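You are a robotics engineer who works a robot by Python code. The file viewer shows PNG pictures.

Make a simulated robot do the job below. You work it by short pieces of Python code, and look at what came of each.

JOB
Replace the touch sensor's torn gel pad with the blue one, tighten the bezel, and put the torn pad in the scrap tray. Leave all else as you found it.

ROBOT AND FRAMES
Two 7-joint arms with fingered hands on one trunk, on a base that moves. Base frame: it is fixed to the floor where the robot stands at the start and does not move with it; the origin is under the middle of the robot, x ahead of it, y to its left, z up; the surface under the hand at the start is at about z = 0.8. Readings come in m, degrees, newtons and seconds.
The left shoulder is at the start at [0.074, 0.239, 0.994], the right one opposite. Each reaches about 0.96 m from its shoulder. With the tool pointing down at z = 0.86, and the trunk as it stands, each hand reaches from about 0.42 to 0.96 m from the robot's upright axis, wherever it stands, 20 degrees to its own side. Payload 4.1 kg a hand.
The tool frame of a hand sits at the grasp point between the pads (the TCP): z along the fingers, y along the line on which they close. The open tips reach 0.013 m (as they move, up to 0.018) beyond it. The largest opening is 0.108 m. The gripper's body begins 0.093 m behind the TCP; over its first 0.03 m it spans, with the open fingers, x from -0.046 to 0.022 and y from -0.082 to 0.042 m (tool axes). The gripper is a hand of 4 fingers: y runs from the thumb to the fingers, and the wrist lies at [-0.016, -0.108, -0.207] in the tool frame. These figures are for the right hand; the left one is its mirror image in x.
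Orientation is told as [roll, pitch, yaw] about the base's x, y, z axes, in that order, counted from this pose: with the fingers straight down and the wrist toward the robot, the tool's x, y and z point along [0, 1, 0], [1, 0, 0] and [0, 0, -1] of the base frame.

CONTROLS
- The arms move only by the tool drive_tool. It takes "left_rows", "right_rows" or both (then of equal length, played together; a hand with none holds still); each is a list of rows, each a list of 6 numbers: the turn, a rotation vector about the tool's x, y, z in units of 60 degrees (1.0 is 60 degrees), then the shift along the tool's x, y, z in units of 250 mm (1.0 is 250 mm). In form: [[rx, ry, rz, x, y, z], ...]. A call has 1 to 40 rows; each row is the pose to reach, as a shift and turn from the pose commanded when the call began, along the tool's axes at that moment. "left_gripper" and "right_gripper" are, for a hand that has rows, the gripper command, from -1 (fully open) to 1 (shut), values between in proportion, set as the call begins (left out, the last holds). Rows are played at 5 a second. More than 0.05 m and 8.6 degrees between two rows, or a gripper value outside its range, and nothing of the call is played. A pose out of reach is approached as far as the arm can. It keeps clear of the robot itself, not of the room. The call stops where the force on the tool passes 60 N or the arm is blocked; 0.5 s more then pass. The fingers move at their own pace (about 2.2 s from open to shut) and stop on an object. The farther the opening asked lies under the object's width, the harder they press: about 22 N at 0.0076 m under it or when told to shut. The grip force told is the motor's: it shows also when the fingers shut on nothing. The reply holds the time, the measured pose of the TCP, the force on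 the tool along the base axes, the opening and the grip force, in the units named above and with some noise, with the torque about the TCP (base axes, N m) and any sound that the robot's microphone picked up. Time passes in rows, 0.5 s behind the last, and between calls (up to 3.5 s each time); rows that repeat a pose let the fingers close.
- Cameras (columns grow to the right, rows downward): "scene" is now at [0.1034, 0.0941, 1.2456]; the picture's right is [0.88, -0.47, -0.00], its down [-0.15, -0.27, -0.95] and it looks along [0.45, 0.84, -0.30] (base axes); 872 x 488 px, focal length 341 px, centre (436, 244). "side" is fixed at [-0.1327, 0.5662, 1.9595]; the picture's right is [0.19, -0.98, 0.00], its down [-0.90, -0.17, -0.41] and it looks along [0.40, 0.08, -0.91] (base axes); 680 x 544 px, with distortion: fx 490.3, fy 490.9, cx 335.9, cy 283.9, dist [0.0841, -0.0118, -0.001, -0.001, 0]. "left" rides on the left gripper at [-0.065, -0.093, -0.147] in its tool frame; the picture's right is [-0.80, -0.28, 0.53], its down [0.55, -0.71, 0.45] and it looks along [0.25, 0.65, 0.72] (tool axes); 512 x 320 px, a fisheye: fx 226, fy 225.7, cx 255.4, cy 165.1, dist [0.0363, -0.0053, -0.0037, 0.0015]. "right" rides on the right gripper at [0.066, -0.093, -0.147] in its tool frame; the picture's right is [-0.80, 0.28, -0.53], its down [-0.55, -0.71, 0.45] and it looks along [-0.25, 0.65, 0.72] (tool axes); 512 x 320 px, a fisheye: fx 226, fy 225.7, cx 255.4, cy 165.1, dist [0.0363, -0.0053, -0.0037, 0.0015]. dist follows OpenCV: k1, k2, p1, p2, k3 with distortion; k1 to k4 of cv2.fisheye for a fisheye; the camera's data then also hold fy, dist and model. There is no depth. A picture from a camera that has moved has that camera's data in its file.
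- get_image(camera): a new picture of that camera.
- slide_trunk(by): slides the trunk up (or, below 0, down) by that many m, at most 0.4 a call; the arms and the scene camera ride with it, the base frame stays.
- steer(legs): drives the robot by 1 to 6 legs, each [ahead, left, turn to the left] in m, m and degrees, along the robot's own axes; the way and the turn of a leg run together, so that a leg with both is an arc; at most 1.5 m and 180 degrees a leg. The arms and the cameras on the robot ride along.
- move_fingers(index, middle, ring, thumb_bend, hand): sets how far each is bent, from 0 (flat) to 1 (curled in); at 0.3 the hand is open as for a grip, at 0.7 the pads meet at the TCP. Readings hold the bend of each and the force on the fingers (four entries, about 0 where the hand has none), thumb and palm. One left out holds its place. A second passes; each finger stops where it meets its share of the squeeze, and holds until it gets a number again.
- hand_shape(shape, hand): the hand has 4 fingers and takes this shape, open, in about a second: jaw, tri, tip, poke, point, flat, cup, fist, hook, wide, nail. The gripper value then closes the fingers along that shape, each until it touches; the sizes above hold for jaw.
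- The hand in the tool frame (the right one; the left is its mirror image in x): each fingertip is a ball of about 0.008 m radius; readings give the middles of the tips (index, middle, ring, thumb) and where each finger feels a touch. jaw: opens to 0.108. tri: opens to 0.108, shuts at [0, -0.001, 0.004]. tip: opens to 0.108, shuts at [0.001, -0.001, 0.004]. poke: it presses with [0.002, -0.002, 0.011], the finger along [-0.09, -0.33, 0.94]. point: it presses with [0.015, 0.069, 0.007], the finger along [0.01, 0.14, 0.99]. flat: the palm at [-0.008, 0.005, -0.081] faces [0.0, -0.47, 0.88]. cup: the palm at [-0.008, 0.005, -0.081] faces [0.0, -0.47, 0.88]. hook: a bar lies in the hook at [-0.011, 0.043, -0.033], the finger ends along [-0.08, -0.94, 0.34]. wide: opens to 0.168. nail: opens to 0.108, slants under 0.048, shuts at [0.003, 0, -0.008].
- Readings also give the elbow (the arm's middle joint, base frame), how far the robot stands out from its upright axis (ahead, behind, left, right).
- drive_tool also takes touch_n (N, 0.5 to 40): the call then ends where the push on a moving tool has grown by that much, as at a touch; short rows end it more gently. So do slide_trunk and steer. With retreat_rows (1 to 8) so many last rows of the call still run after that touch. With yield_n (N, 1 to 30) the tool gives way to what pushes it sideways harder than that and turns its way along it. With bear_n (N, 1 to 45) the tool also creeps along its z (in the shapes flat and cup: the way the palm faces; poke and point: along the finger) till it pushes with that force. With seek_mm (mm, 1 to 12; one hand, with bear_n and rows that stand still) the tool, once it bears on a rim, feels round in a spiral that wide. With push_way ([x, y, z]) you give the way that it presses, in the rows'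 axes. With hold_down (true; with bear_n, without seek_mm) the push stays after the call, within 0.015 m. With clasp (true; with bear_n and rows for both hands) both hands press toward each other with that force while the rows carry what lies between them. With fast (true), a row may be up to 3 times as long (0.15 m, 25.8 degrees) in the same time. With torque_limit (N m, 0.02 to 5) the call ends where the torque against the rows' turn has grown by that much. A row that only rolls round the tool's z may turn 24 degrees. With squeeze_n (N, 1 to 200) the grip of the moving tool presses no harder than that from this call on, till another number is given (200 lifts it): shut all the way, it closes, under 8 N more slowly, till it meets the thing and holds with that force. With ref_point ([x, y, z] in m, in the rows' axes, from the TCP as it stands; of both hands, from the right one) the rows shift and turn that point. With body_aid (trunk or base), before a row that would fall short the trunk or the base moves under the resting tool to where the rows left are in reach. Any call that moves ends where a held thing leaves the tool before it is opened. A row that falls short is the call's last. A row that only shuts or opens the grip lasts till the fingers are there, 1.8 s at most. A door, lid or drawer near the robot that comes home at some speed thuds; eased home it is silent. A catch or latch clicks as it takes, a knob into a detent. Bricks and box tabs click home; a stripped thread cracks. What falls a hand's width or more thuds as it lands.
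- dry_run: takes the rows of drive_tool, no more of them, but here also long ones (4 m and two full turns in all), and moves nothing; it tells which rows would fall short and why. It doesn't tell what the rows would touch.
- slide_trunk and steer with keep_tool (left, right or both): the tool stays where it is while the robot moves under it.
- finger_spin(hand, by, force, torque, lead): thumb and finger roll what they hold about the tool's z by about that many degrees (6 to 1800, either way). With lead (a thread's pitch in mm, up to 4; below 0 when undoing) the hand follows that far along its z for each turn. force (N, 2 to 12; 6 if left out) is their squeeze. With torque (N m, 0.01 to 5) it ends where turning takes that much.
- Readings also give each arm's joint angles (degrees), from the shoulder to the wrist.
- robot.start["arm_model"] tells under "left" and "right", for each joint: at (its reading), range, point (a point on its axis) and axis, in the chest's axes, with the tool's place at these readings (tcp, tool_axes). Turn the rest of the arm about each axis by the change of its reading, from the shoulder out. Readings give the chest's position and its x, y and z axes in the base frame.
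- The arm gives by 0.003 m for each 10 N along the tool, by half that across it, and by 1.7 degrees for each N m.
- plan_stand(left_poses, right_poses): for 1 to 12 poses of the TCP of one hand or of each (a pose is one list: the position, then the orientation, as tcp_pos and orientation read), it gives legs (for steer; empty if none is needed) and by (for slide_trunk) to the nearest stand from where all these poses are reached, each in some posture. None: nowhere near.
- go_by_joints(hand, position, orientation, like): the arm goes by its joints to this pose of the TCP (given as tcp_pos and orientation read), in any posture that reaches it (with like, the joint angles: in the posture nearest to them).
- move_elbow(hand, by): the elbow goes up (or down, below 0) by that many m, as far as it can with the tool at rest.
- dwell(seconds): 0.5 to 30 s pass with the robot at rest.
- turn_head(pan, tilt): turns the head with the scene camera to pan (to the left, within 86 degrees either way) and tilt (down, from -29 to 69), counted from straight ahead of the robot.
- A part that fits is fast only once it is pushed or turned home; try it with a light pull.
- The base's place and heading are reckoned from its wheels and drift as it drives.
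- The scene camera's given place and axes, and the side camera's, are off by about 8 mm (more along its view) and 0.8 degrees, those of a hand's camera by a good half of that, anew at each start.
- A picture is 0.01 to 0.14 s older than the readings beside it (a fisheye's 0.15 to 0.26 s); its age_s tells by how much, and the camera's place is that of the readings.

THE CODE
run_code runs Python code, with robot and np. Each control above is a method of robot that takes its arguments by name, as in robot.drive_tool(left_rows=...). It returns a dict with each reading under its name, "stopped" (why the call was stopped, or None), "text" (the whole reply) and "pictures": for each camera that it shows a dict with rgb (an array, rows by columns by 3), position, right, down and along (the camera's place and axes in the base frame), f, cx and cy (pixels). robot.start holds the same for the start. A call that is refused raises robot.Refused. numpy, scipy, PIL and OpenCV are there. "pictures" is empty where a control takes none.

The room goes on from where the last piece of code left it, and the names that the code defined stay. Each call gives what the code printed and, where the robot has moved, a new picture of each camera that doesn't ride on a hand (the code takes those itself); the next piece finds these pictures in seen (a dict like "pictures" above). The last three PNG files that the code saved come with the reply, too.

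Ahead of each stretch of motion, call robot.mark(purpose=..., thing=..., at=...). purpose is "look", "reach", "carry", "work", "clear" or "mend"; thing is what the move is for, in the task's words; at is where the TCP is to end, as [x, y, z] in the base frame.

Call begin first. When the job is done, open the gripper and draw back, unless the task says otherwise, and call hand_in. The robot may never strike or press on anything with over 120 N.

Request:
begin()

```text
The code runs in /workdir/runs/start0.
clock: 0.0
left_tcp_pos: [0.4511, 0.5015, 1.0818]
left_orientation: [-0.1, 0.1, 0.1]
left_wrist_force: [-0.3, 0.1, 0.0]
left_wrist_torque: [-0.04, 0.03, 0.01]
left_gripper_width: 0.1077
left_gripper_force: 0.1
left_shape: jaw
left_bend: [0.3, 0.3, 0.3, 0.3]
left_finger forces: [0.0, 0.0, 0.0, 0.0, 0.1, 0.0]
left_fingertips: [[-0.0081, 0.0605, 0.004], [0.01, 0.0616, 0.0045], [0.028, 0.0619, 0.0003], [0.0068, -0.0608, 0.0025]]
left_joint angles: [10.1, 95.9, 37.9, 117.6, 98.1, -97.6, 33.7]
left_elbow: [0.1074, 0.6171, 1.0565]
right_tcp_pos: [0.6638, 0.1165, 1.0667]
right_orientation: [-0.1, 0.1, 0.0]
right_wrist_force: [0.1, -0.4, -0.1]
right_wrist_torque: [0.0, 0.01, 0.03]
right_gripper_width: 0.108
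right_gripper_force: 0.0
right_shape: jaw
right_bend: [0.3, 0.3, 0.3, 0.3]
right_finger forces: [0.1, 0.0, 0.0, 0.0, 0.0, 0.0]
right_fingertips: [[0.009, 0.0608, 0.0044], [-0.0102, 0.062, 0.0037], [-0.0278, 0.0622, 0.0001], [-0.007, -0.0607, 0.0021]]
right_joint angles: [104.4, 21.0, -56.0, 82.6, 65.0, -103.2, 76.9]
right_elbow: [0.4597, -0.1975, 1.1282]
trunk travel left (down, up): [-0.5, 0.44]
robot x, y, heading: [0.0019, 0.003, 0.3]
stands out: [0.746, 0.289, 0.691, 0.301]
chest position: [0.0035, 0.002, 0.992]
chest axes: [[1.0, 0.0, -0.0035], [0.0, 1.0, -0.0025], [0.0035, 0.0025, 1.0]]
head pan, tilt: [61.7, 17.4]
at 0 s; pictures: scene, side
```

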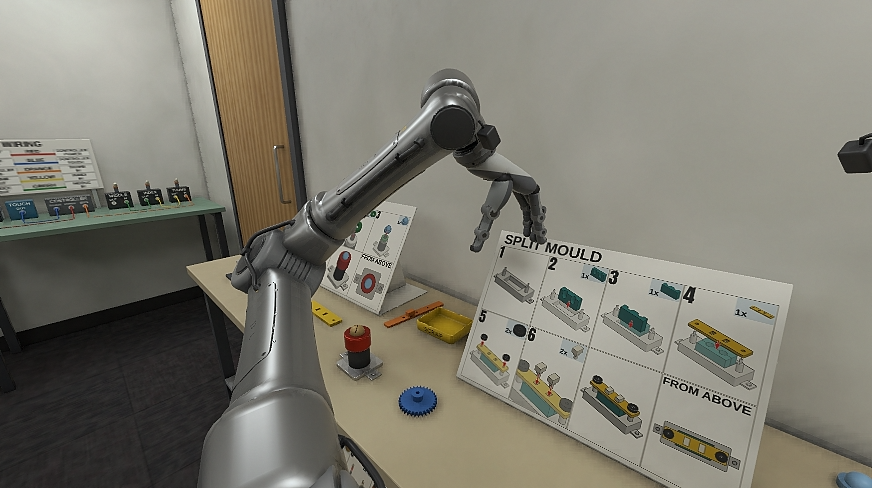

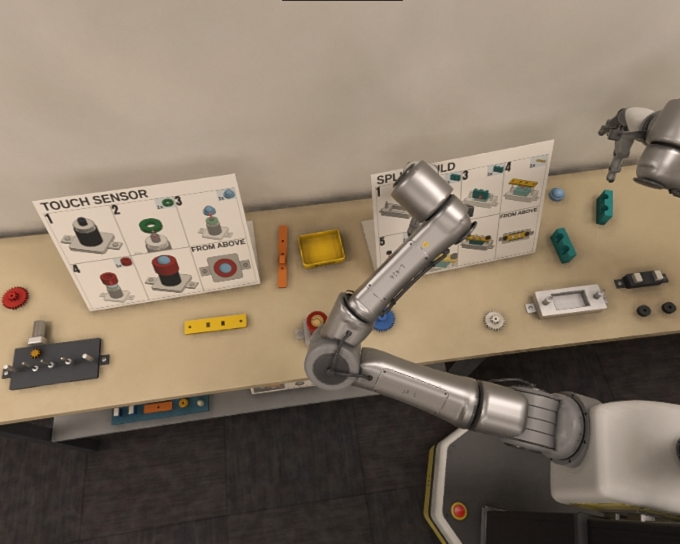

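```python
import numpy as np, cv2
from PIL import Image
st=robot.start
print(st.keys())
for k,v in st['pictures'].items():
    print(k,{a:(b if a!='rgb' else b.shape) for a,b in v.items()})
print(st['arm_model'])
def save(name,rgb,box=None,s=1):
    im=Image.fromarray(rgb)
    if box: im=im.crop(box)
    if s!=1: im=im.resize((int(im.width*s),int(im.height*s)),Image.LANCZOS)
    im.save(name)
save('a.png',st['pictures']['side']['rgb'],(20,160,360,380),4)
save('b.png',st['pictures']['scene']['rgb'],(280,180,520,430),4)
l=robot.get_image(camera='left'); r=robot.get_image(camera='right')
print(l.keys())
save('c.png',np.vstack([l['pictures']['left']['rgb'],r['pictures']['right']['rgb']]),None,2)
```

```text
dict_keys(['stopped', 'text', 'clock', 'left_tcp_pos', 'left_orientation', 'left_wrist_force', 'left_wrist_torque', 'left_gripper_width', 'left_gripper_force', 'left_shape', 'left_bend', 'left_finger forces', 'left_fingertips', 'left_joint angles', 'left_elbow', 'right_tcp_pos', 'right_orientation', 'right_wrist_force', 'right_wrist_torque', 'right_gripper_width', 'right_gripper_force', 'right_shape', 'right_bend', 'right_finger forces', 'right_fingertips', 'right_joint angles', 'right_elbow', 'trunk travel left (down, up)', 'robot x, y, heading', 'stands out', 'chest position', 'chest axes', 'head pan, tilt', 'pictures', 'arm_model'])
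scene {'position': array([0.1034, 0.0941, 1.2456]), 'right': array([ 0.8805, -0.4741, -0.0019]), 'down': array([-0.1451, -0.2656, -0.9531]), 'along': array([ 0.4514,  0.8394, -0.3027]), 'f': 341.3, 'cx': 436.0, 'cy': 244.0, 'age_s': 0.134, 'rgb': (488, 872, 3)}
right {'position': array([0.5725, 0.1821, 1.2154]), 'right': array([ 0.2851, -0.7971,  0.5324]), 'down': array([-0.7058, -0.5504, -0.4461]), 'along': array([ 0.6486, -0.2485, -0.7194]), 'f': 226.0, 'cx': 255.4, 'cy': 165.1, 'fy': 225.7, 'dist': array([ 0.0363, -0.0053, -0.0037,  0.0015]), 'model': 'fisheye', 'age_s': 0.197, 'rgb': (320, 512, 3)}
left {'position': array([0.3584, 0.4377, 1.2295]), 'right': array([-0.2833, -0.7994, -0.5298]), 'down': array([-0.7073,  0.5472, -0.4475]), 'along': array([ 0.6475,  0.2479, -0.7205]), 'f': 226.0, 'cx': 255.4, 'cy': 165.1, 'fy': 225.7, 'dist': array([ 0.0363, -0.0053, -0.0037,  0.0015]), 'model': 'fisheye', 'age_s': 0.21, 'rgb': (320, 512, 3)}
side {'position': array([-0.1327,  0.5662,  1.9595]), 'right': array([ 0.1854, -0.9827,  0.    ]), 'down': array([-0.8958, -0.169 , -0.411 ]), 'along': array([ 0.4039,  0.0762, -0.9116]), 'f': 490.3, 'cx': 335.9, 'cy': 283.9, 'fy': 490.9, 'dist': array([ 0.0841, -0.0118, -0.001 , -0.001 ,  0.    ]), 'model': 'radial', 'age_s': 0.126, 'rgb': (544, 680, 3)}
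{'left': {'at': [10.14, 95.89, 37.94, 117.62, 98.06, -97.6, 33.67], 'range': [[-66.0, 170.0], [-23.0, 147.0], [-147.0, 147.0], [2.0, 144.0], [-164.0, 164.0], [-115.0, 115.0], [-172.0, 172.0]], 'point': [[0.0665, 0.1632, 0.0009], [0.0704, 0.2367, 0.0015], [0.0743, 0.3508, 0.0139], [0.1045, 0.6138, 0.0661], [0.176, 0.5818, 0.1436], [0.334, 0.512, 0.3012], [0.3673, 0.5122, 0.2574]], 'axis': [[0.001, -0.9546, -0.2979], [0.9838, -0.0524, 0.1715], [-0.0341, -0.9936, -0.1081], [0.7437, 0.047, -0.6668], [-0.5757, 0.552, -0.6032], [-0.4407, -0.8309, -0.3397], [-0.6065, -0.0034, 0.795]], 'slides': [False, False, False, False, False, False, False], 'tcp': [0.4434, 0.4967, 0.0948], 'tool_axes': [[-0.0002, 1.0, 0.0041], [1.0, 0.0002, 0.0059], [0.0059, 0.0041, -1.0]]}, 'right': {'at': [104.41, 20.98, -55.97, 82.65, 64.99, -103.24, 76.91], 'range': [[-66.0, 170.0], [-23.0, 147.0], [-147.0, 147.0], [2.0, 144.0], [-164.0, 164.0], [-115.0, 115.0], [-172.0, 172.0]], 'point': [[0.0665, -0.1681, 0.0001], [0.0875, -0.2338, 0.026], [0.1984, -0.2327, 0.0559], [0.4545, -0.2, 0.1347], [0.4889, -0.1035, 0.1754], [0.5477, 0.0941, 0.2856], [0.581, 0.0942, 0.2418]], 'axis': [[-0.001, -0.9561, 0.2931], [0.2521, -0.2839, -0.9251], [0.9655, 0.0096, 0.2601], [-0.2453, -0.3014, 0.9214], [0.037, 0.9469, 0.3195], [0.7743, -0.2293, 0.5899], [0.6065, 0.0026, -0.7951]], 'slides': [False, False, False, False, False, False, False], 'tcp': [0.6571, 0.111, 0.0793], 'tool_axes': [[0.0007, 1.0, 0.0038], [1.0, -0.0007, 0.0059], [0.0059, 0.0038, -1.0]]}}
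dict_keys(['stopped', 'text', 'taken', 'pictures'])
at 0 s; pictures: a.png, b.png, c.png
```

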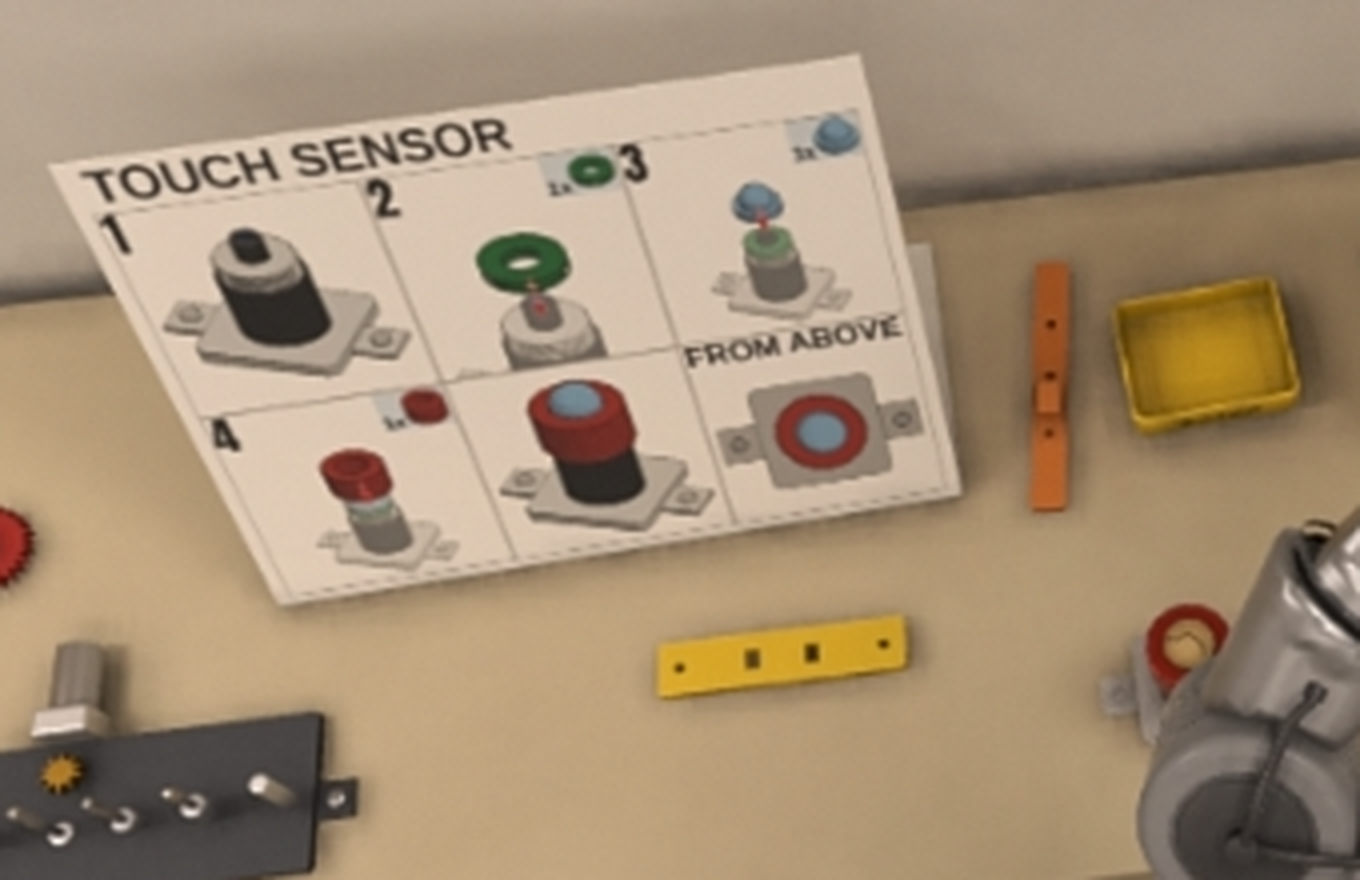

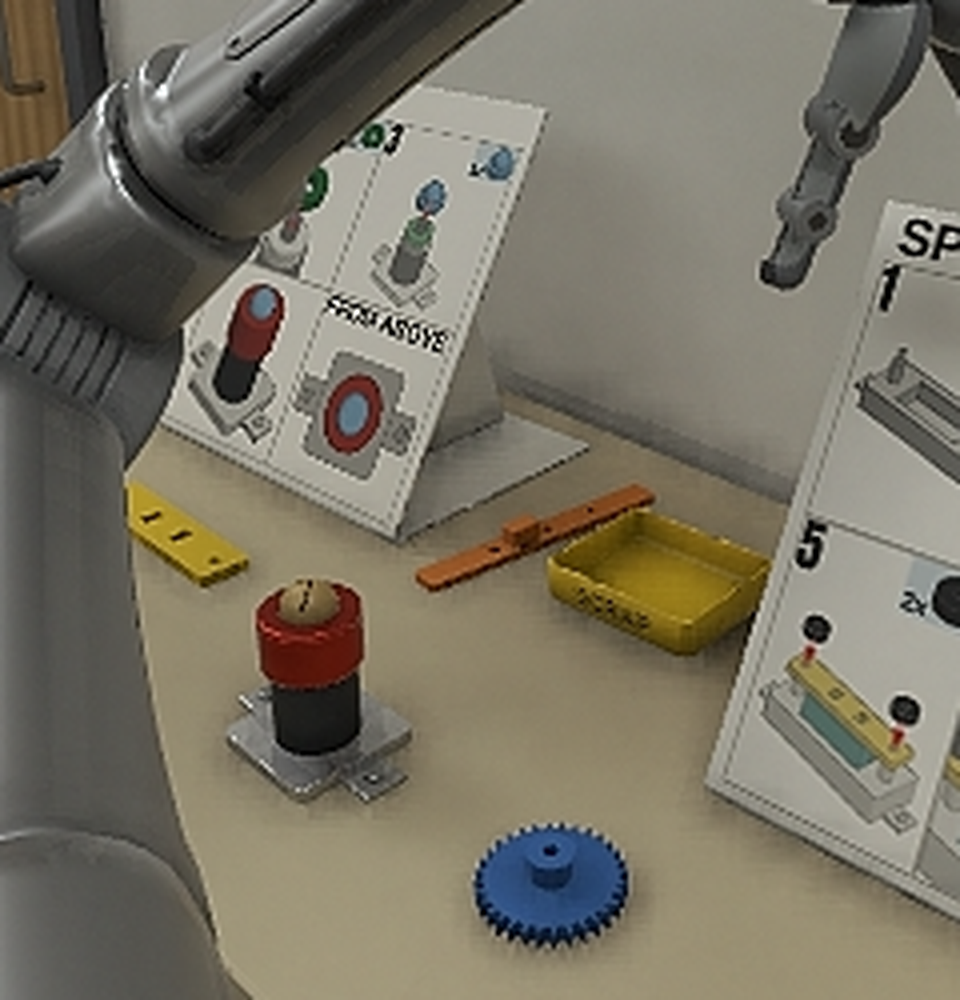

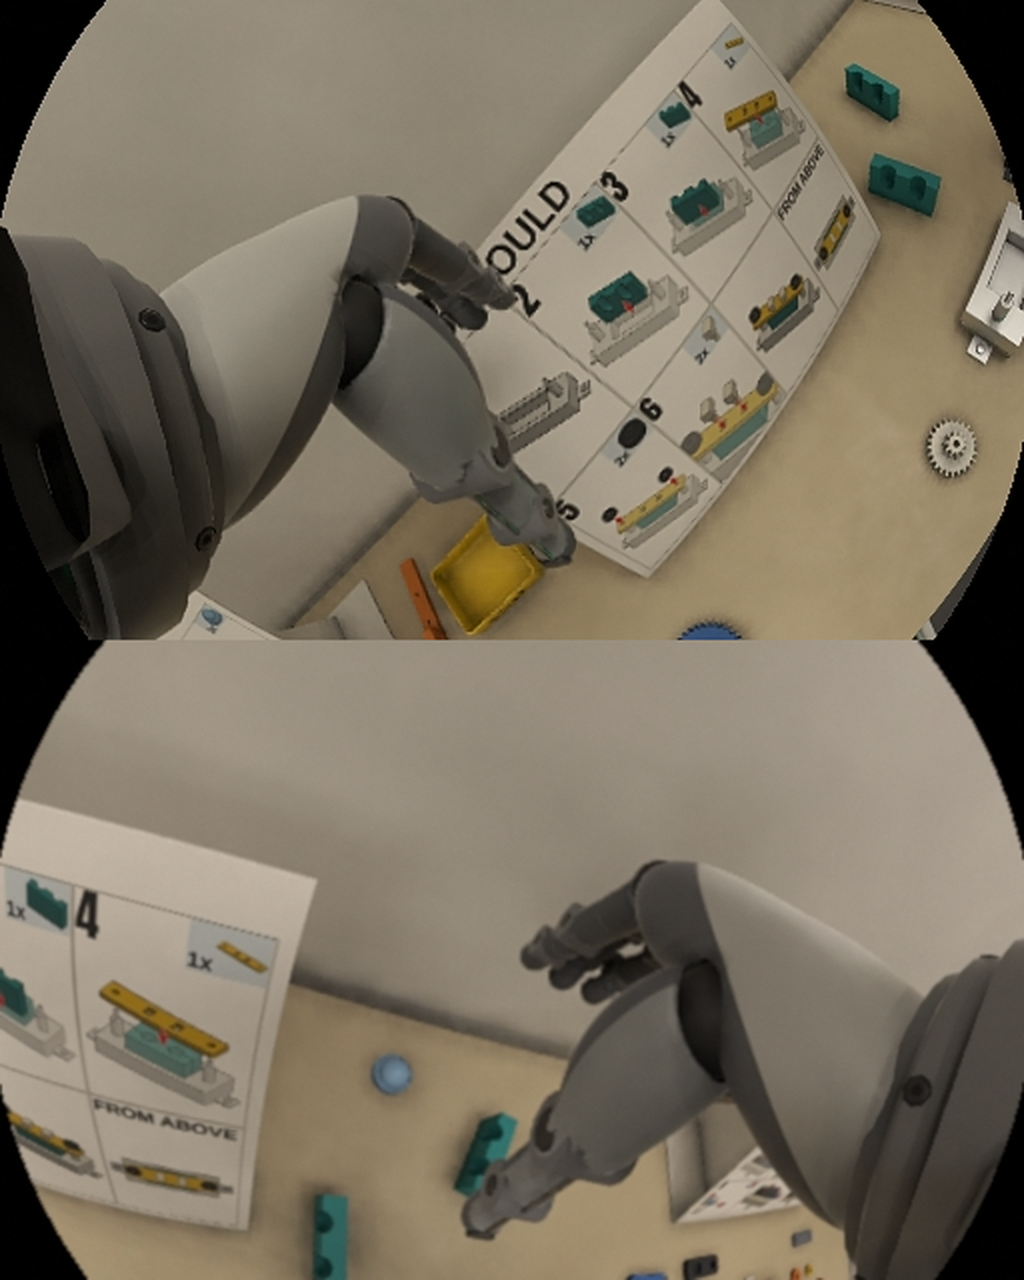

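```python
from scipy.spatial.transform import Rotation as Rot
def camK(c): return np.array([[c['f'],0,c['cx']],[0,c.get('fy',c['f']),c['cy']],[0,0,1.]])
def camR(c): return np.array([c['right'],c['down'],c['along']],float)
def ray(c,uv):
    p=np.array(uv,float).reshape(1,1,2)
    m=c.get('model')
    if m=='fisheye': n=cv2.fisheye.undistortPoints(p,camK(c),np.array(c['dist'],float)).ravel()
    elif m=='radial': n=cv2.undistortPoints(p,camK(c),np.array(c['dist'],float)).ravel()
    else: n=np.array([(uv[0]-c['cx'])/c['f'],(uv[1]-c['cy'])/c['f']])
    d=camR(c).T@np.array([n[0],n[1],1.]); return np.array(c['position'],float),d/np.linalg.norm(d)
def proj(c,P):
    P=np.atleast_2d(np.array(P,float)); q=(P-c['position'])@camR(c).T
    m=c.get('model')
    if m=='fisheye':
        r=np.hypot(q[:,0],q[:,1]); th=np.arctan2(r,q[:,2]); k=c['dist']
        td=th*(1+k[0]*th**2+k[1]*th**4+k[2]*th**6+k[3]*th**8)
        return np.c_[c['cx']+c['f']*td*q[:,0]/r,c['cy']+c['fy']*td*q[:,1]/r]
    D=np.array(c['dist'],float) if m=='radial' else np.zeros(5)
    return cv2.projectPoints(q.reshape(-1,1,3),np.zeros(3),np.zeros(3),camK(c),D)[0].reshape(-1,2)
def onz(c,uv,z):
    o,d=ray(c,uv); return o+d*(z-o[2])/d[2]
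def tri(obs):
    A=np.zeros((3,3));b=np.zeros(3);rs=[]
    for c,uv in obs:
        o,d=ray(c,uv);M=np.eye(3)-np.outer(d,d);A+=M;b+=M@o;rs.append((o,M))
    p=np.linalg.solve(A,b); return p,[round(float(np.linalg.norm(M@(p-o))),4) for o,M in rs]
np.set_printoptions(precision=4,suppress=True)
P0=dict(st['pictures'])
def grid(name,rgb,box,s,step=10):
    im=np.array(Image.fromarray(rgb).crop(box).resize((int((box[2]-box[0])*s),int((box[3]-box[1])*s)),Image.BICUBIC))
    im=np.ascontiguousarray(im)
    for x in range((box[0]//step+1)*step,box[2],step):
        X=int((x-box[0]+.5)*s); cv2.line(im,(X,0),(X,10),(255,255,255),1); cv2.putText(im,str(x),(X-12,22),0,.4,(255,255,0),1)
    for y in range((box[1]//step+1)*step,box[3],step):
        Y=int((y-box[1]+.5)*s); cv2.line(im,(0,Y),(10,Y),(255,255,255),1); cv2.putText(im,str(y),(12,Y+4),0,.4,(255,255,0),1)
    if name: Image.fromarray(im).save(name)
    return im
grid('a.png',P0['scene']['rgb'],(320,300,480,425),8)
grid('b.png',P0['side']['rgb'],(270,215,410,350),8)
grid('c.png',P0['side']['rgb'],(500,120,680,340),5)
```

```text
at 0 s; pictures: a.png, b.png, c.png
```

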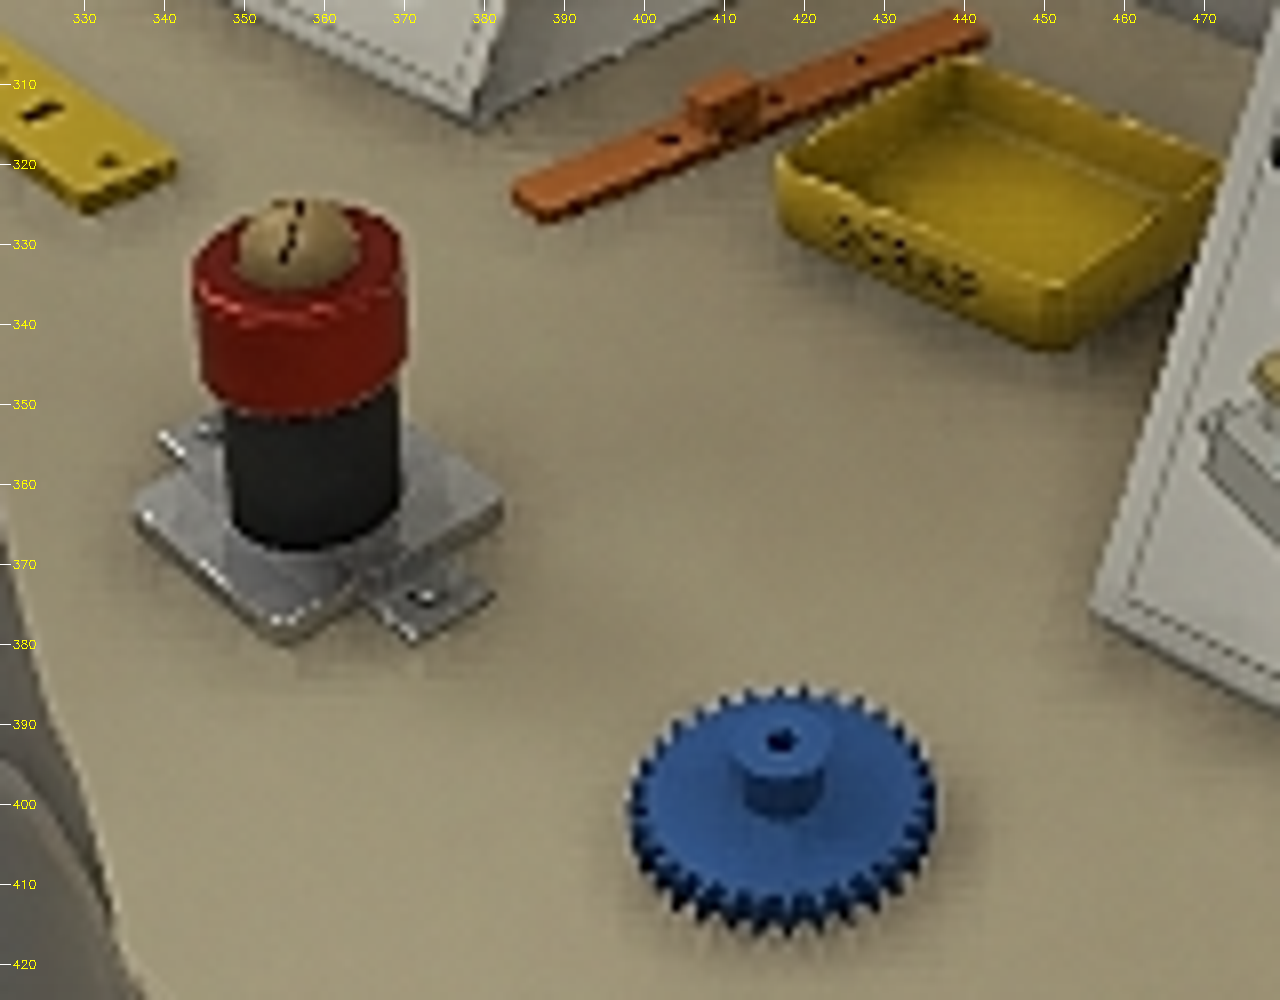

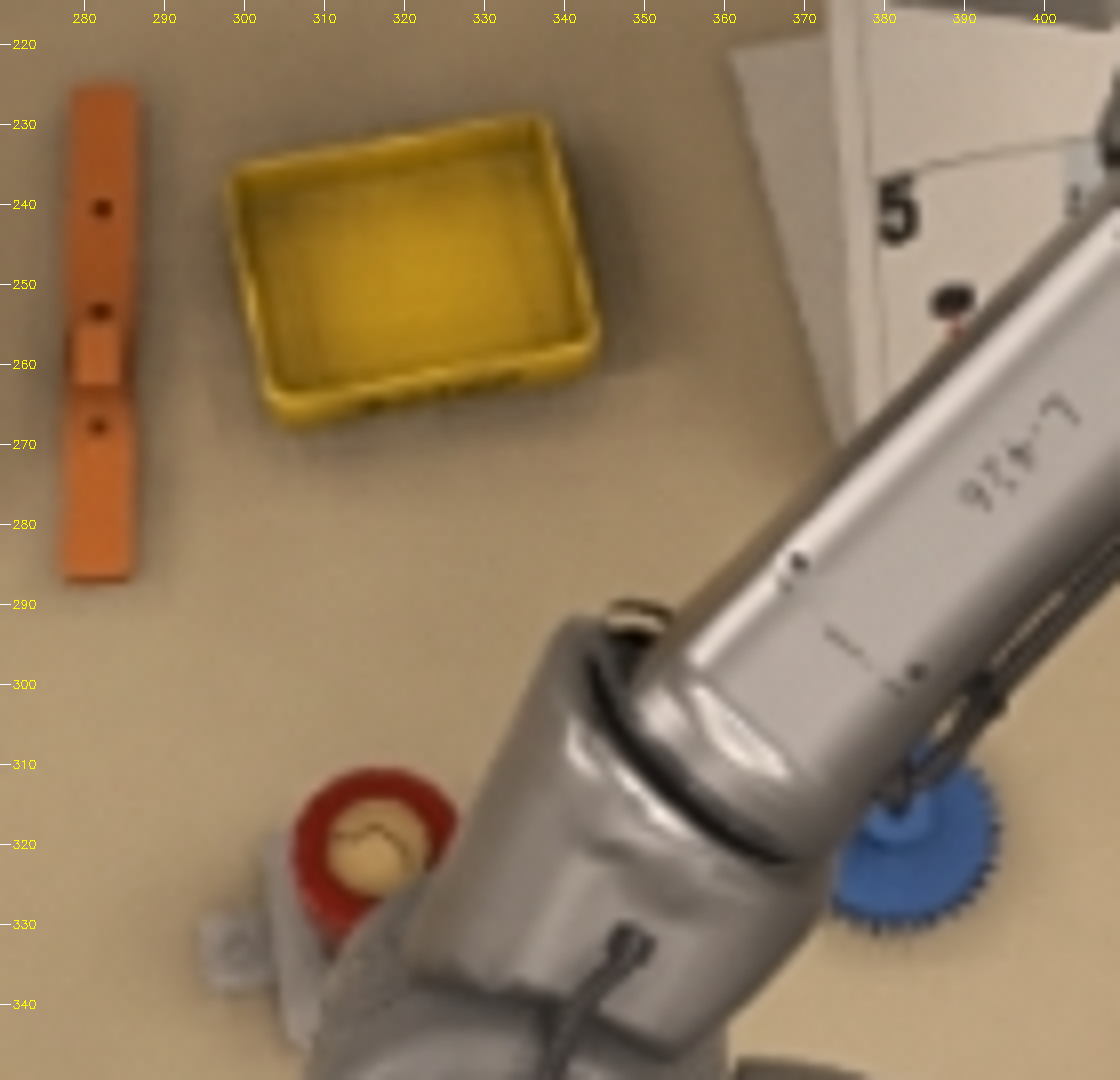

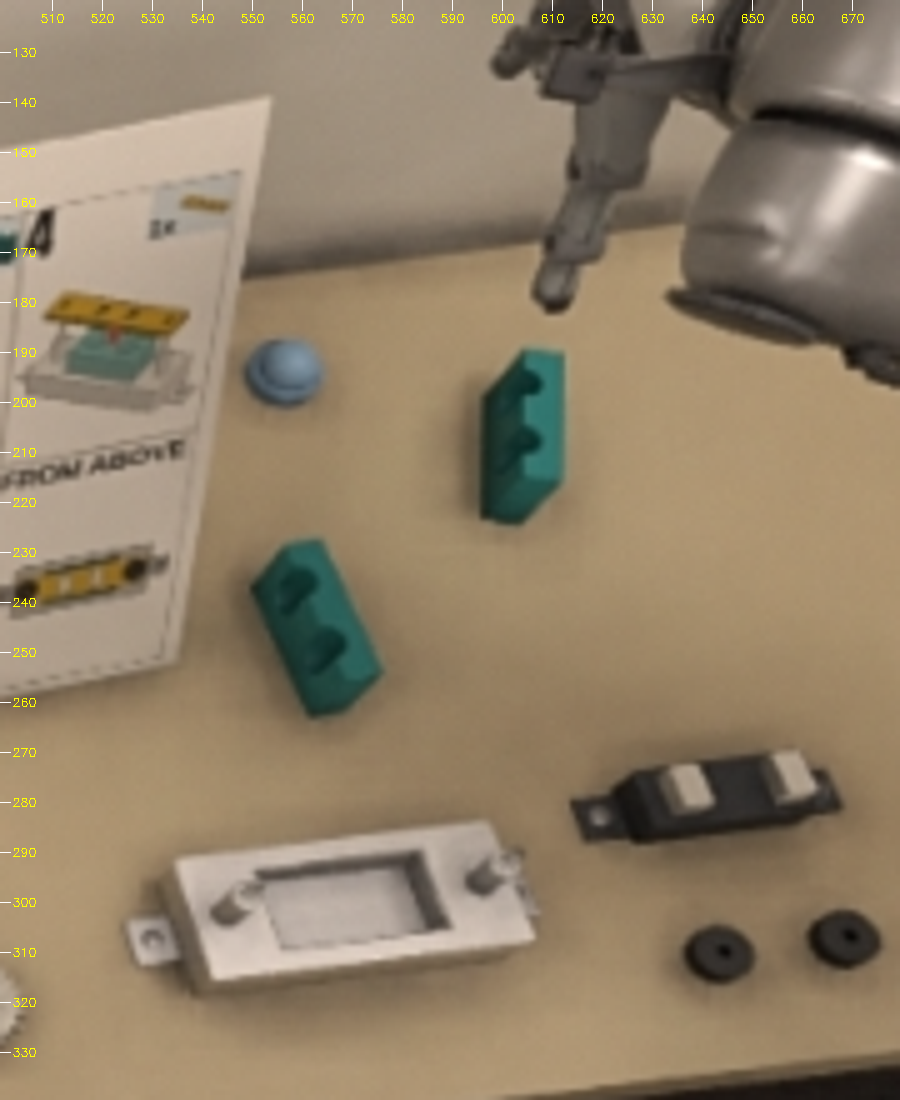

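```python
sc,sd,cl,cr=P0['scene'],P0['side'],P0['left'],P0['right']
print('bezel top',tri([(sc,(356.8,331.8)),(sd,(316.7,320.7))]))
print('gear top',tri([(sc,(417,392)),(sd,(382,314))]))
for a,b in [((403,316.7),(281.7,267.7)),((416,311.7),(282,253.3)),((427,307),(282.2,240.5))]:
    print('orange hole',tri([(sc,a),(sd,b)]))
print('yellow hole',tri([(sc,(333,319.7)),(sd,(240.5,320.6))]))
print('board corner',tri([(sc,(456,376)),(cl,(324,288))]))
print('board corner2',tri([(sd,(535,252)),(cr,(124,294)),(cl,(440,117))]))
print('board top',tri([(sd,(553.5,139)),(cr,(158,119.5)),(sc,(792,284))]))
print('board topL',tri([(sd,(371.5,174)),(sc,(501,231))]))
print('touch board corner',tri([(sd,(260,283.5)),(sc,(379,315))]), tri([(sd,(234.5,173.5)),(sc,(417,207))]))
print('blue',tri([(sd,(556.7,194)),(cr,(196,217))]))
for n,uv in dict(tray=(321.5,248),t1=(298,235),t2=(338,229),t3=(344,257),t4=(304,265)).items(): print(n,onz(sd,uv,0.825))
for uv in [(0,420),(200,395),(430,366),(670,333),(0,238),(300,206),(620,166)]: print('edge',onz(sd,uv,0.8))
grid('a.png',cr['rgb'],(160,185,280,320),8)
grid('b.png',sc['rgb'],(780,420,872,488),10)
grid('c.png',sd['rgb'],(130,170,270,310),9)
```

```text
bezel top (array([0.2442, 0.683 , 0.8799]), [0.0006, 0.0006])
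gear top (array([0.3063, 0.5345, 0.8267]), [0.0039, 0.0039])
orange hole (array([0.3945, 0.8099, 0.8094]), [0.0015, 0.0015])
orange hole (array([0.4356, 0.819 , 0.8087]), [0.0021, 0.0021])
orange hole (array([0.4724, 0.8272, 0.8094]), [0.0025, 0.0025])
yellow hole (array([0.2338, 0.8758, 0.8112]), [0.0006, 0.0006])
board corner (array([0.3954, 0.5502, 0.8112]), [0.0038, 0.0038])
board corner2 (array([0.5555, 0.1684, 0.8151]), [0.0038, 0.0039, 0.0028])
board top (array([0.6957, 0.2277, 1.0648]), [0.0073, 0.0064, 0.0038])
board topL (array([0.536 , 0.6145, 1.0643]), [0.0041, 0.0041])
touch board corner (array([0.3447, 0.8554, 0.8039]), [0.0005, 0.0005]) (array([0.4851, 0.9107, 1.0637]), [0.0001, 0.0001])
blue (array([0.7321, 0.1223, 0.8362]), [0.0044, 0.0044])
tray [0.4643 0.7173 0.825 ]
t1 [0.491  0.7862 0.825 ]
t2 [0.5288 0.6853 0.825 ]
t3 [0.4492 0.6545 0.825 ]
t4 [0.4072 0.7519 0.825 ]
edge [-0.0842  1.3357  0.8   ]
edge [0.0433 0.9217 0.8   ]
edge [0.2106 0.4009 0.8   ]
edge [ 0.4024 -0.151   0.8   ]
edge [0.347  1.5477 0.8   ]
edge [0.596  0.8054 0.8   ]
edge [ 0.8865 -0.0565  0.8   ]
at 0 s; pictures: a.png, b.png, c.png
```

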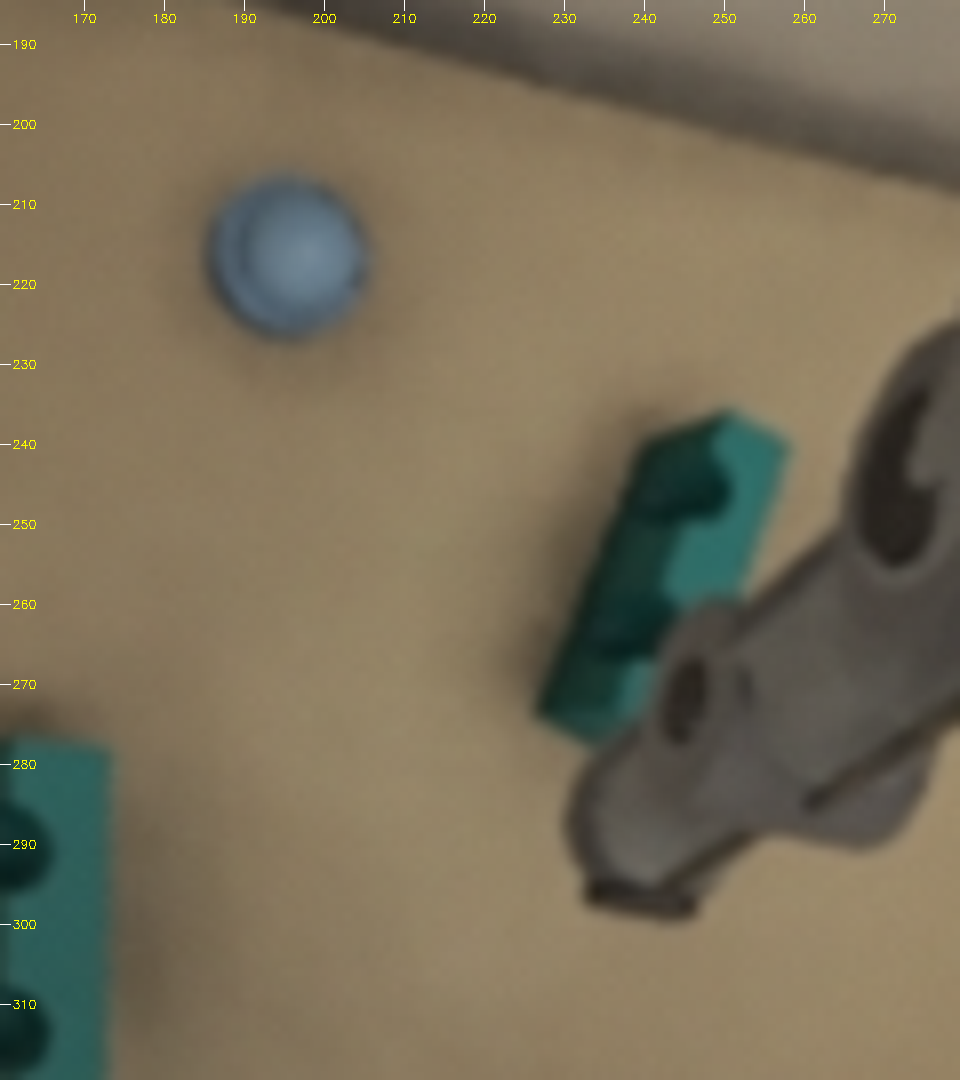

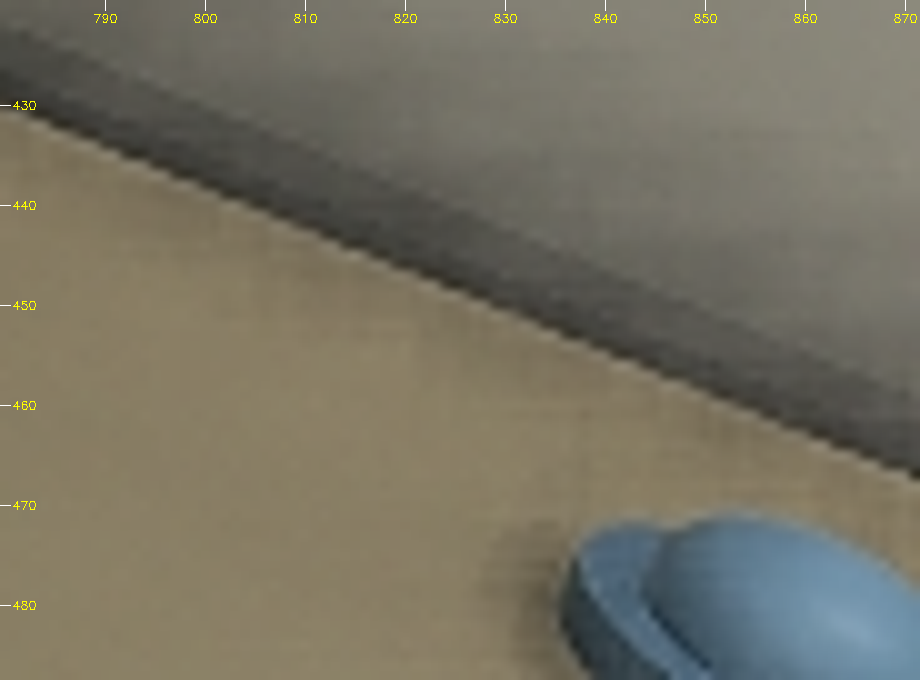

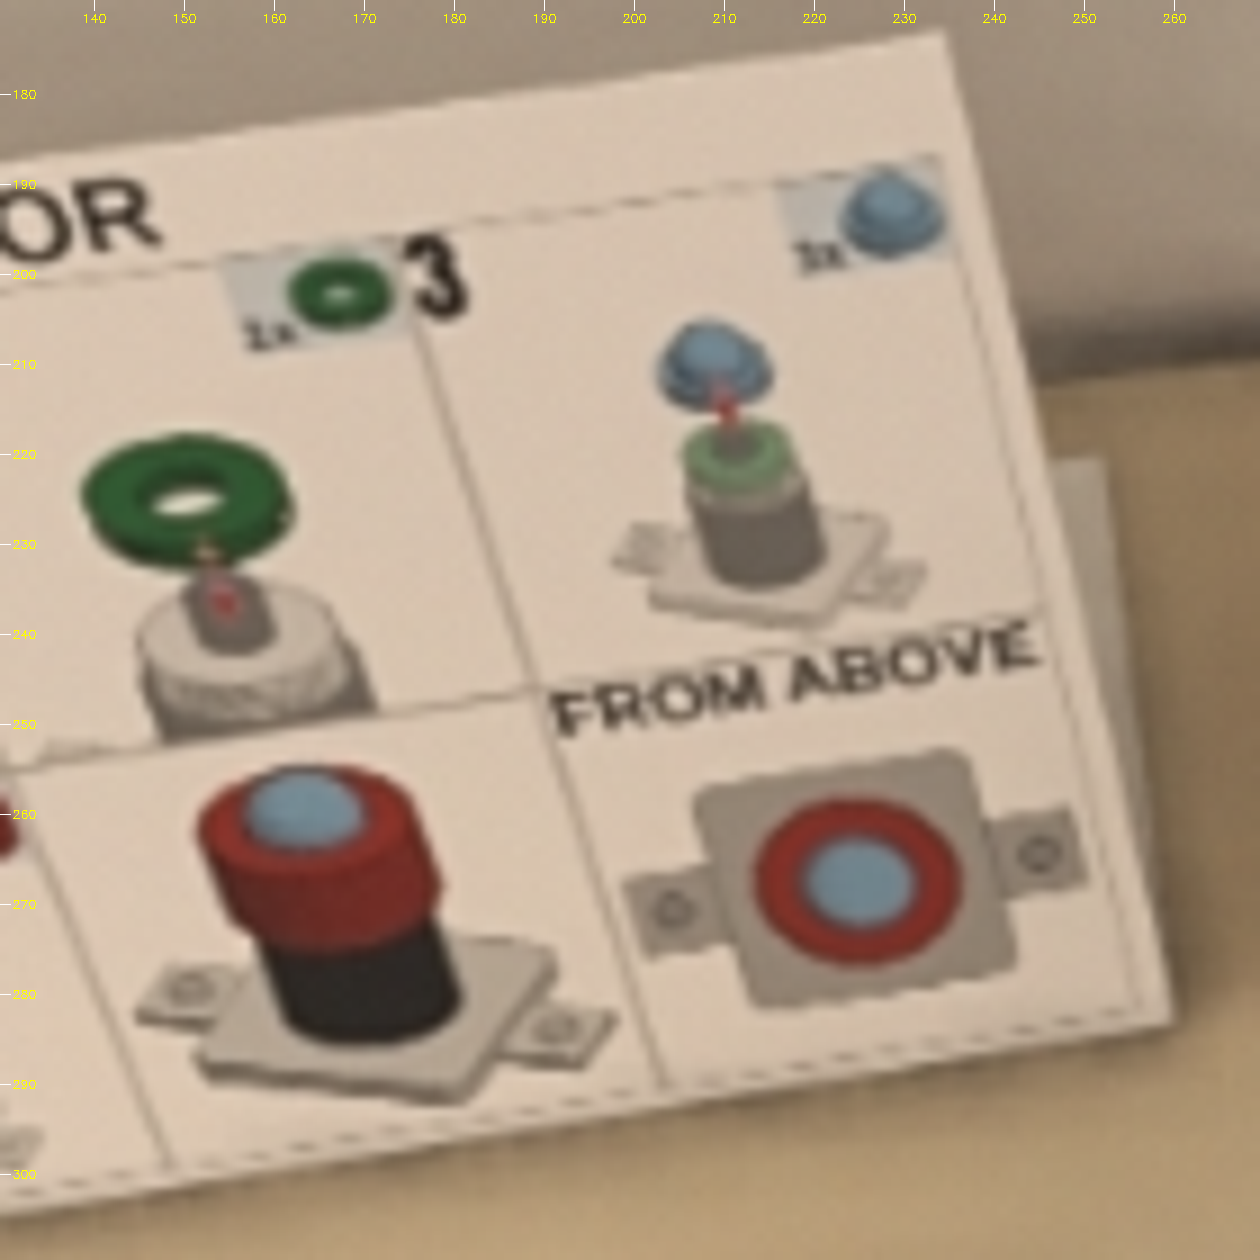

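```python
R0=np.array([[0,1,0],[1,0,0],[0,0,-1.]]).T
def Rof(o): return Rot.from_euler('xyz',o,degrees=True).as_matrix()@R0
def oof(R): return Rot.from_matrix(R@R0.T).as_euler('xyz',degrees=True)
AM=st['arm_model']
def fk(hand,q,rd=None,pts=False):
    rd=rd or st
    m=AM[hand];R=np.eye(3);t=np.zeros(3);P=[];A=[]
    for i in range(7):
        a=np.array(m['axis'][i]);a=a/np.linalg.norm(a);p=np.array(m['point'][i])
        P.append(R@p+t);A.append(R@a)
        Ri=Rot.from_rotvec(a*np.radians(q[i]-m['at'][i])).as_matrix()
        t=t+R@(p-Ri@p);R=R@Ri
    C=np.array(rd['chest axes']).T;c=np.array(rd['chest position'])
    tcp=C@(R@np.array(m['tcp'])+t)+c;Rt=C@R@np.array(m['tool_axes']).T
    if pts: return tcp,Rt,np.array(P)@C.T+c,np.array(A)@C.T
    return tcp,Rt
print(fk('left',st['left_joint angles'],pts=True))
cmd={h:(np.array(st[h+'_tcp_pos']),Rof([0,0,0])) for h in('left','right')}
def rows_from(hand,poses,base=None):
    p0,Rr=base or cmd[hand]
    return [list(np.r_[Rot.from_matrix(Rr.T@R).as_rotvec(degrees=True)/60,Rr.T@(np.array(p)-p0)/0.25]) for p,R in poses]
S=np.array([0.244,0.683,0.866])
for ys in ([0,30,60,90,120,150,180,210],[0,-30,-60,-90,-120]):
    poses=[(S+[0,0,0.1],Rof([0,0,0]))]+[(S,Rof([0,0,y])) for y in ys]
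    try:
        r=robot.dry_run(left_rows=rows_from('left',poses)); print(r['text']); print(r.keys())
    except Exception as e: print(e)
```

```text
(array([0.4472, 0.499 , 1.0835]), array([[-0.0007,  1.    ,  0.0007],
       [ 1.    ,  0.0008,  0.0008],
       [ 0.0008,  0.0007, -1.    ]]), array([[0.07  , 0.1652, 0.9923],
       [0.0739, 0.2387, 0.9927],
       [0.0778, 0.3528, 1.0048],
       [0.1082, 0.616 , 1.0562],
       [0.1801, 0.5842, 1.1335],
       [0.3389, 0.5149, 1.2904],
       [0.372 , 0.515 , 1.2465]]), array([[-0.    , -0.9553, -0.2955],
       [ 0.9845, -0.0518,  0.1675],
       [-0.0343, -0.9938, -0.1056],
       [ 0.7405,  0.0457, -0.6705],
       [-0.5789,  0.5501, -0.6018],
       [-0.4424, -0.832 , -0.3349],
       [-0.6024, -0.0011,  0.7982]]))
left hand would fall short: row 7, 8, 9 (row 7: joint 1, 6 at its end (1 is at the shoulder); short by 0.001 m and 28.0 degrees; another posture of the arm reaches the last pose; with body_aid the robot looks for a place from which the rows are in reach)
left fingertips at the last pose, as now bent (base frame): [[0.185, 0.66, 0.863], [0.194, 0.643, 0.863], [0.203, 0.627, 0.867], [0.299, 0.707, 0.865]]
dict_keys(['stopped', 'text', 'left hand would fall short', 'left fingertips at the last pose, as now bent (base frame)', 'pictures'])
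left hand would fall short: row 6 (row 6: joint 1, 6 at its end (1 is at the shoulder); short by 0.001 m and 3.0 degrees; another posture of the arm reaches the last pose; with body_aid the robot looks for a place from which the rows are in reach)
left fingertips at the last pose, as now bent (base frame): [[0.204, 0.634, 0.863], [0.22, 0.624, 0.863], [0.236, 0.615, 0.867], [0.279, 0.732, 0.865]]
dict_keys(['stopped', 'text', 'left hand would fall short', 'left fingertips at the last pose, as now bent (base frame)', 'pictures'])
at 0 s; pictures: scene, side
```

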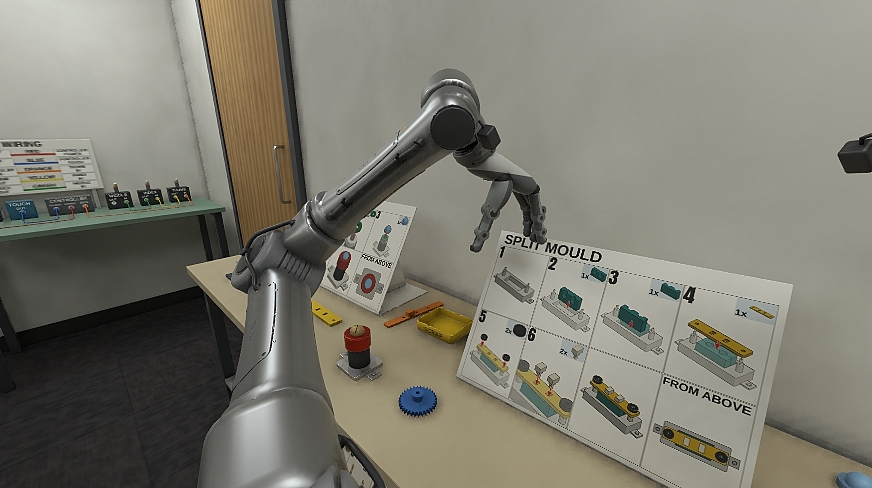

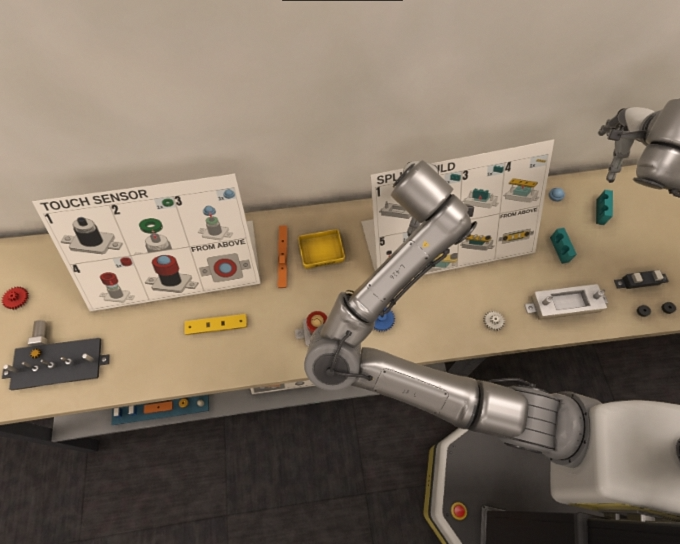

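```python
def ik(hand,q,p,R,it=60):
    q=np.array(q,float);rg=np.array(AM[hand]['range'])
    for _ in range(it):
        t,Rt,P,A=fk(hand,q,pts=True)
        e=np.r_[p-t,0.3*Rot.from_matrix(R@Rt.T).as_rotvec()]
        if np.linalg.norm(e)<2e-4: break
        J=np.vstack([np.cross(A,t-P).T,0.3*A.T])
        dq=np.degrees(J.T@np.linalg.solve(J@J.T+1e-4*np.eye(6),e))
        dq*=min(1,8/np.abs(dq).max()); q=np.clip(q+dq,rg[:,0]+2,rg[:,1]-2)
    return q,np.linalg.norm(e)
def sim(hand,q,wps):
    p0,Ra=fk(hand,q)
    for p,y in wps:
        Rb=Rof([0,0,y]);rv=Rot.from_matrix(Rb@Ra.T).as_rotvec()
        for s in np.linspace(0.1,1,10): q,e=ik(hand,q,p0+(p-p0)*s,Rot.from_rotvec(rv*s).as_matrix()@Ra)
        p0,Ra=np.array(p),Rb
        P=fk(hand,q,pts=True)[2]
        print(p,y,np.round(q),'err %.3f'%e,'elbow',P[3],'wrist',P[5])
    return q
q=sim('left',st['left_joint angles'],[(S+[0,0,.1],-20)]+[(S,y) for y in(-40,-60,-30,0,30,60,90,120,60,20)]+[(np.array([.465,.72,.86]),10),(np.array([.33,.55,.95]),10),(np.array([.5,.1,.95]),10),(np.array([.74,.11,.81]),10)])
print(robot.dry_run(right_rows=rows_from('right',[(np.array([0.48,-0.30,1.07]),Rof([0,0,0]))]))['text'])
for uv in [(337,290),(335,240),(370,262)]: print(onz(cr,uv,0.8))
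```

```text
[0.244 0.683 0.966] -20 [ -27.   70.   82.  106.  105. -113.  -18.] err 0.000 elbow [-0.0298  0.602   0.9105] wrist [0.1479 0.7353 1.173 ]
[0.244 0.683 0.866] -40 [ -26.   63.   72.  104.  107. -113.  -42.] err 0.000 elbow [-0.0374  0.5868  0.8663] wrist [0.1716 0.765  1.0729]
[0.244 0.683 0.866] -60 [ -33.   71.   67.   96.  118. -113.  -61.] err 0.000 elbow [-0.043   0.6008  0.9214] wrist [0.204  0.7849 1.0729]
[0.244 0.683 0.866] -30 [-38.  64.  73. 107. 108. -99. -36.] err 0.000 elbow [-0.0841  0.5811  0.8986] wrist [0.1584 0.7512 1.073 ]
[0.244 0.683 0.866] 0 [-42.  59.  74. 120.  92. -90.  -7.] err 0.000 elbow [-0.1168  0.5613  0.8846] wrist [0.1358 0.6992 1.073 ]
[0.244 0.683 0.866] 30 [-44.  57.  70. 130.  72. -89.  26.] err 0.000 elbow [-0.13    0.5534  0.8831] wrist [0.1422 0.6429 1.073 ]
[0.244 0.683 0.866] 60 [-45.  61.  64. 135.  56. -99.  60.] err 0.000 elbow [-0.117   0.5654  0.8974] wrist [0.1759 0.5974 1.073 ]
[0.244 0.683 0.866] 90 [ -47.   70.   58.  135.   54. -113.   94.] err 0.000 elbow [-0.0892  0.5888  0.9433] wrist [0.2279 0.5748 1.0729]
[0.244 0.683 0.866] 120 [ -64.   84.   64.  130.   71. -113.  133.] err 0.025 elbow [-0.0564  0.6017  1.0467] wrist [0.2851 0.5796 1.0778]
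[0.244 0.683 0.866] 60 [-64.  65.  68. 135.  60. -84.  68.] err 0.000 elbow [-0.1539  0.5599  0.9861] wrist [0.1759 0.5974 1.073 ]
[0.244 0.683 0.866] 20 [-63.  61.  74. 127.  84. -70.  17.] err 0.000 elbow [-0.1715  0.547   0.9719] wrist [0.1368 0.6612 1.073 ]
[0.465 0.72  0.86 ] 10 [-49.  96.  47.  98.  93. -52.  11.] err 0.000 elbow [0.0273 0.6146 1.0627] wrist [0.3556 0.7172 1.067 ]
[0.33 0.55 0.95] 10 [-53.  76.  81. 137.  91. -81.  34.] err 0.000 elbow [-0.0816  0.5961  1.0002] wrist [0.2207 0.5471 1.157 ]
[0.5  0.1  0.95] 10 [-61. 145.  88. 136.  81. -81. 110.] err 0.068 elbow [0.2786 0.4691 1.206 ] wrist [0.3945 0.1468 1.1746]
[0.74 0.11 0.81] 10 [-64. 145.  61. 103.  65. -51. 104.] err 0.276 elbow [0.2877 0.4788 1.1827] wrist [0.5791 0.3096 1.1158]
every row is in reach
right fingertips at the last pose, as now bent (base frame): [[0.54, -0.292, 1.067], [0.541, -0.311, 1.067], [0.541, -0.329, 1.071], [0.418, -0.308, 1.069]]
[ 0.7406 -0.3128  0.8   ]
[ 0.8822 -0.2764  0.8   ]
[ 0.88   -0.4713  0.8   ]
at 0 s; pictures: scene, side
```

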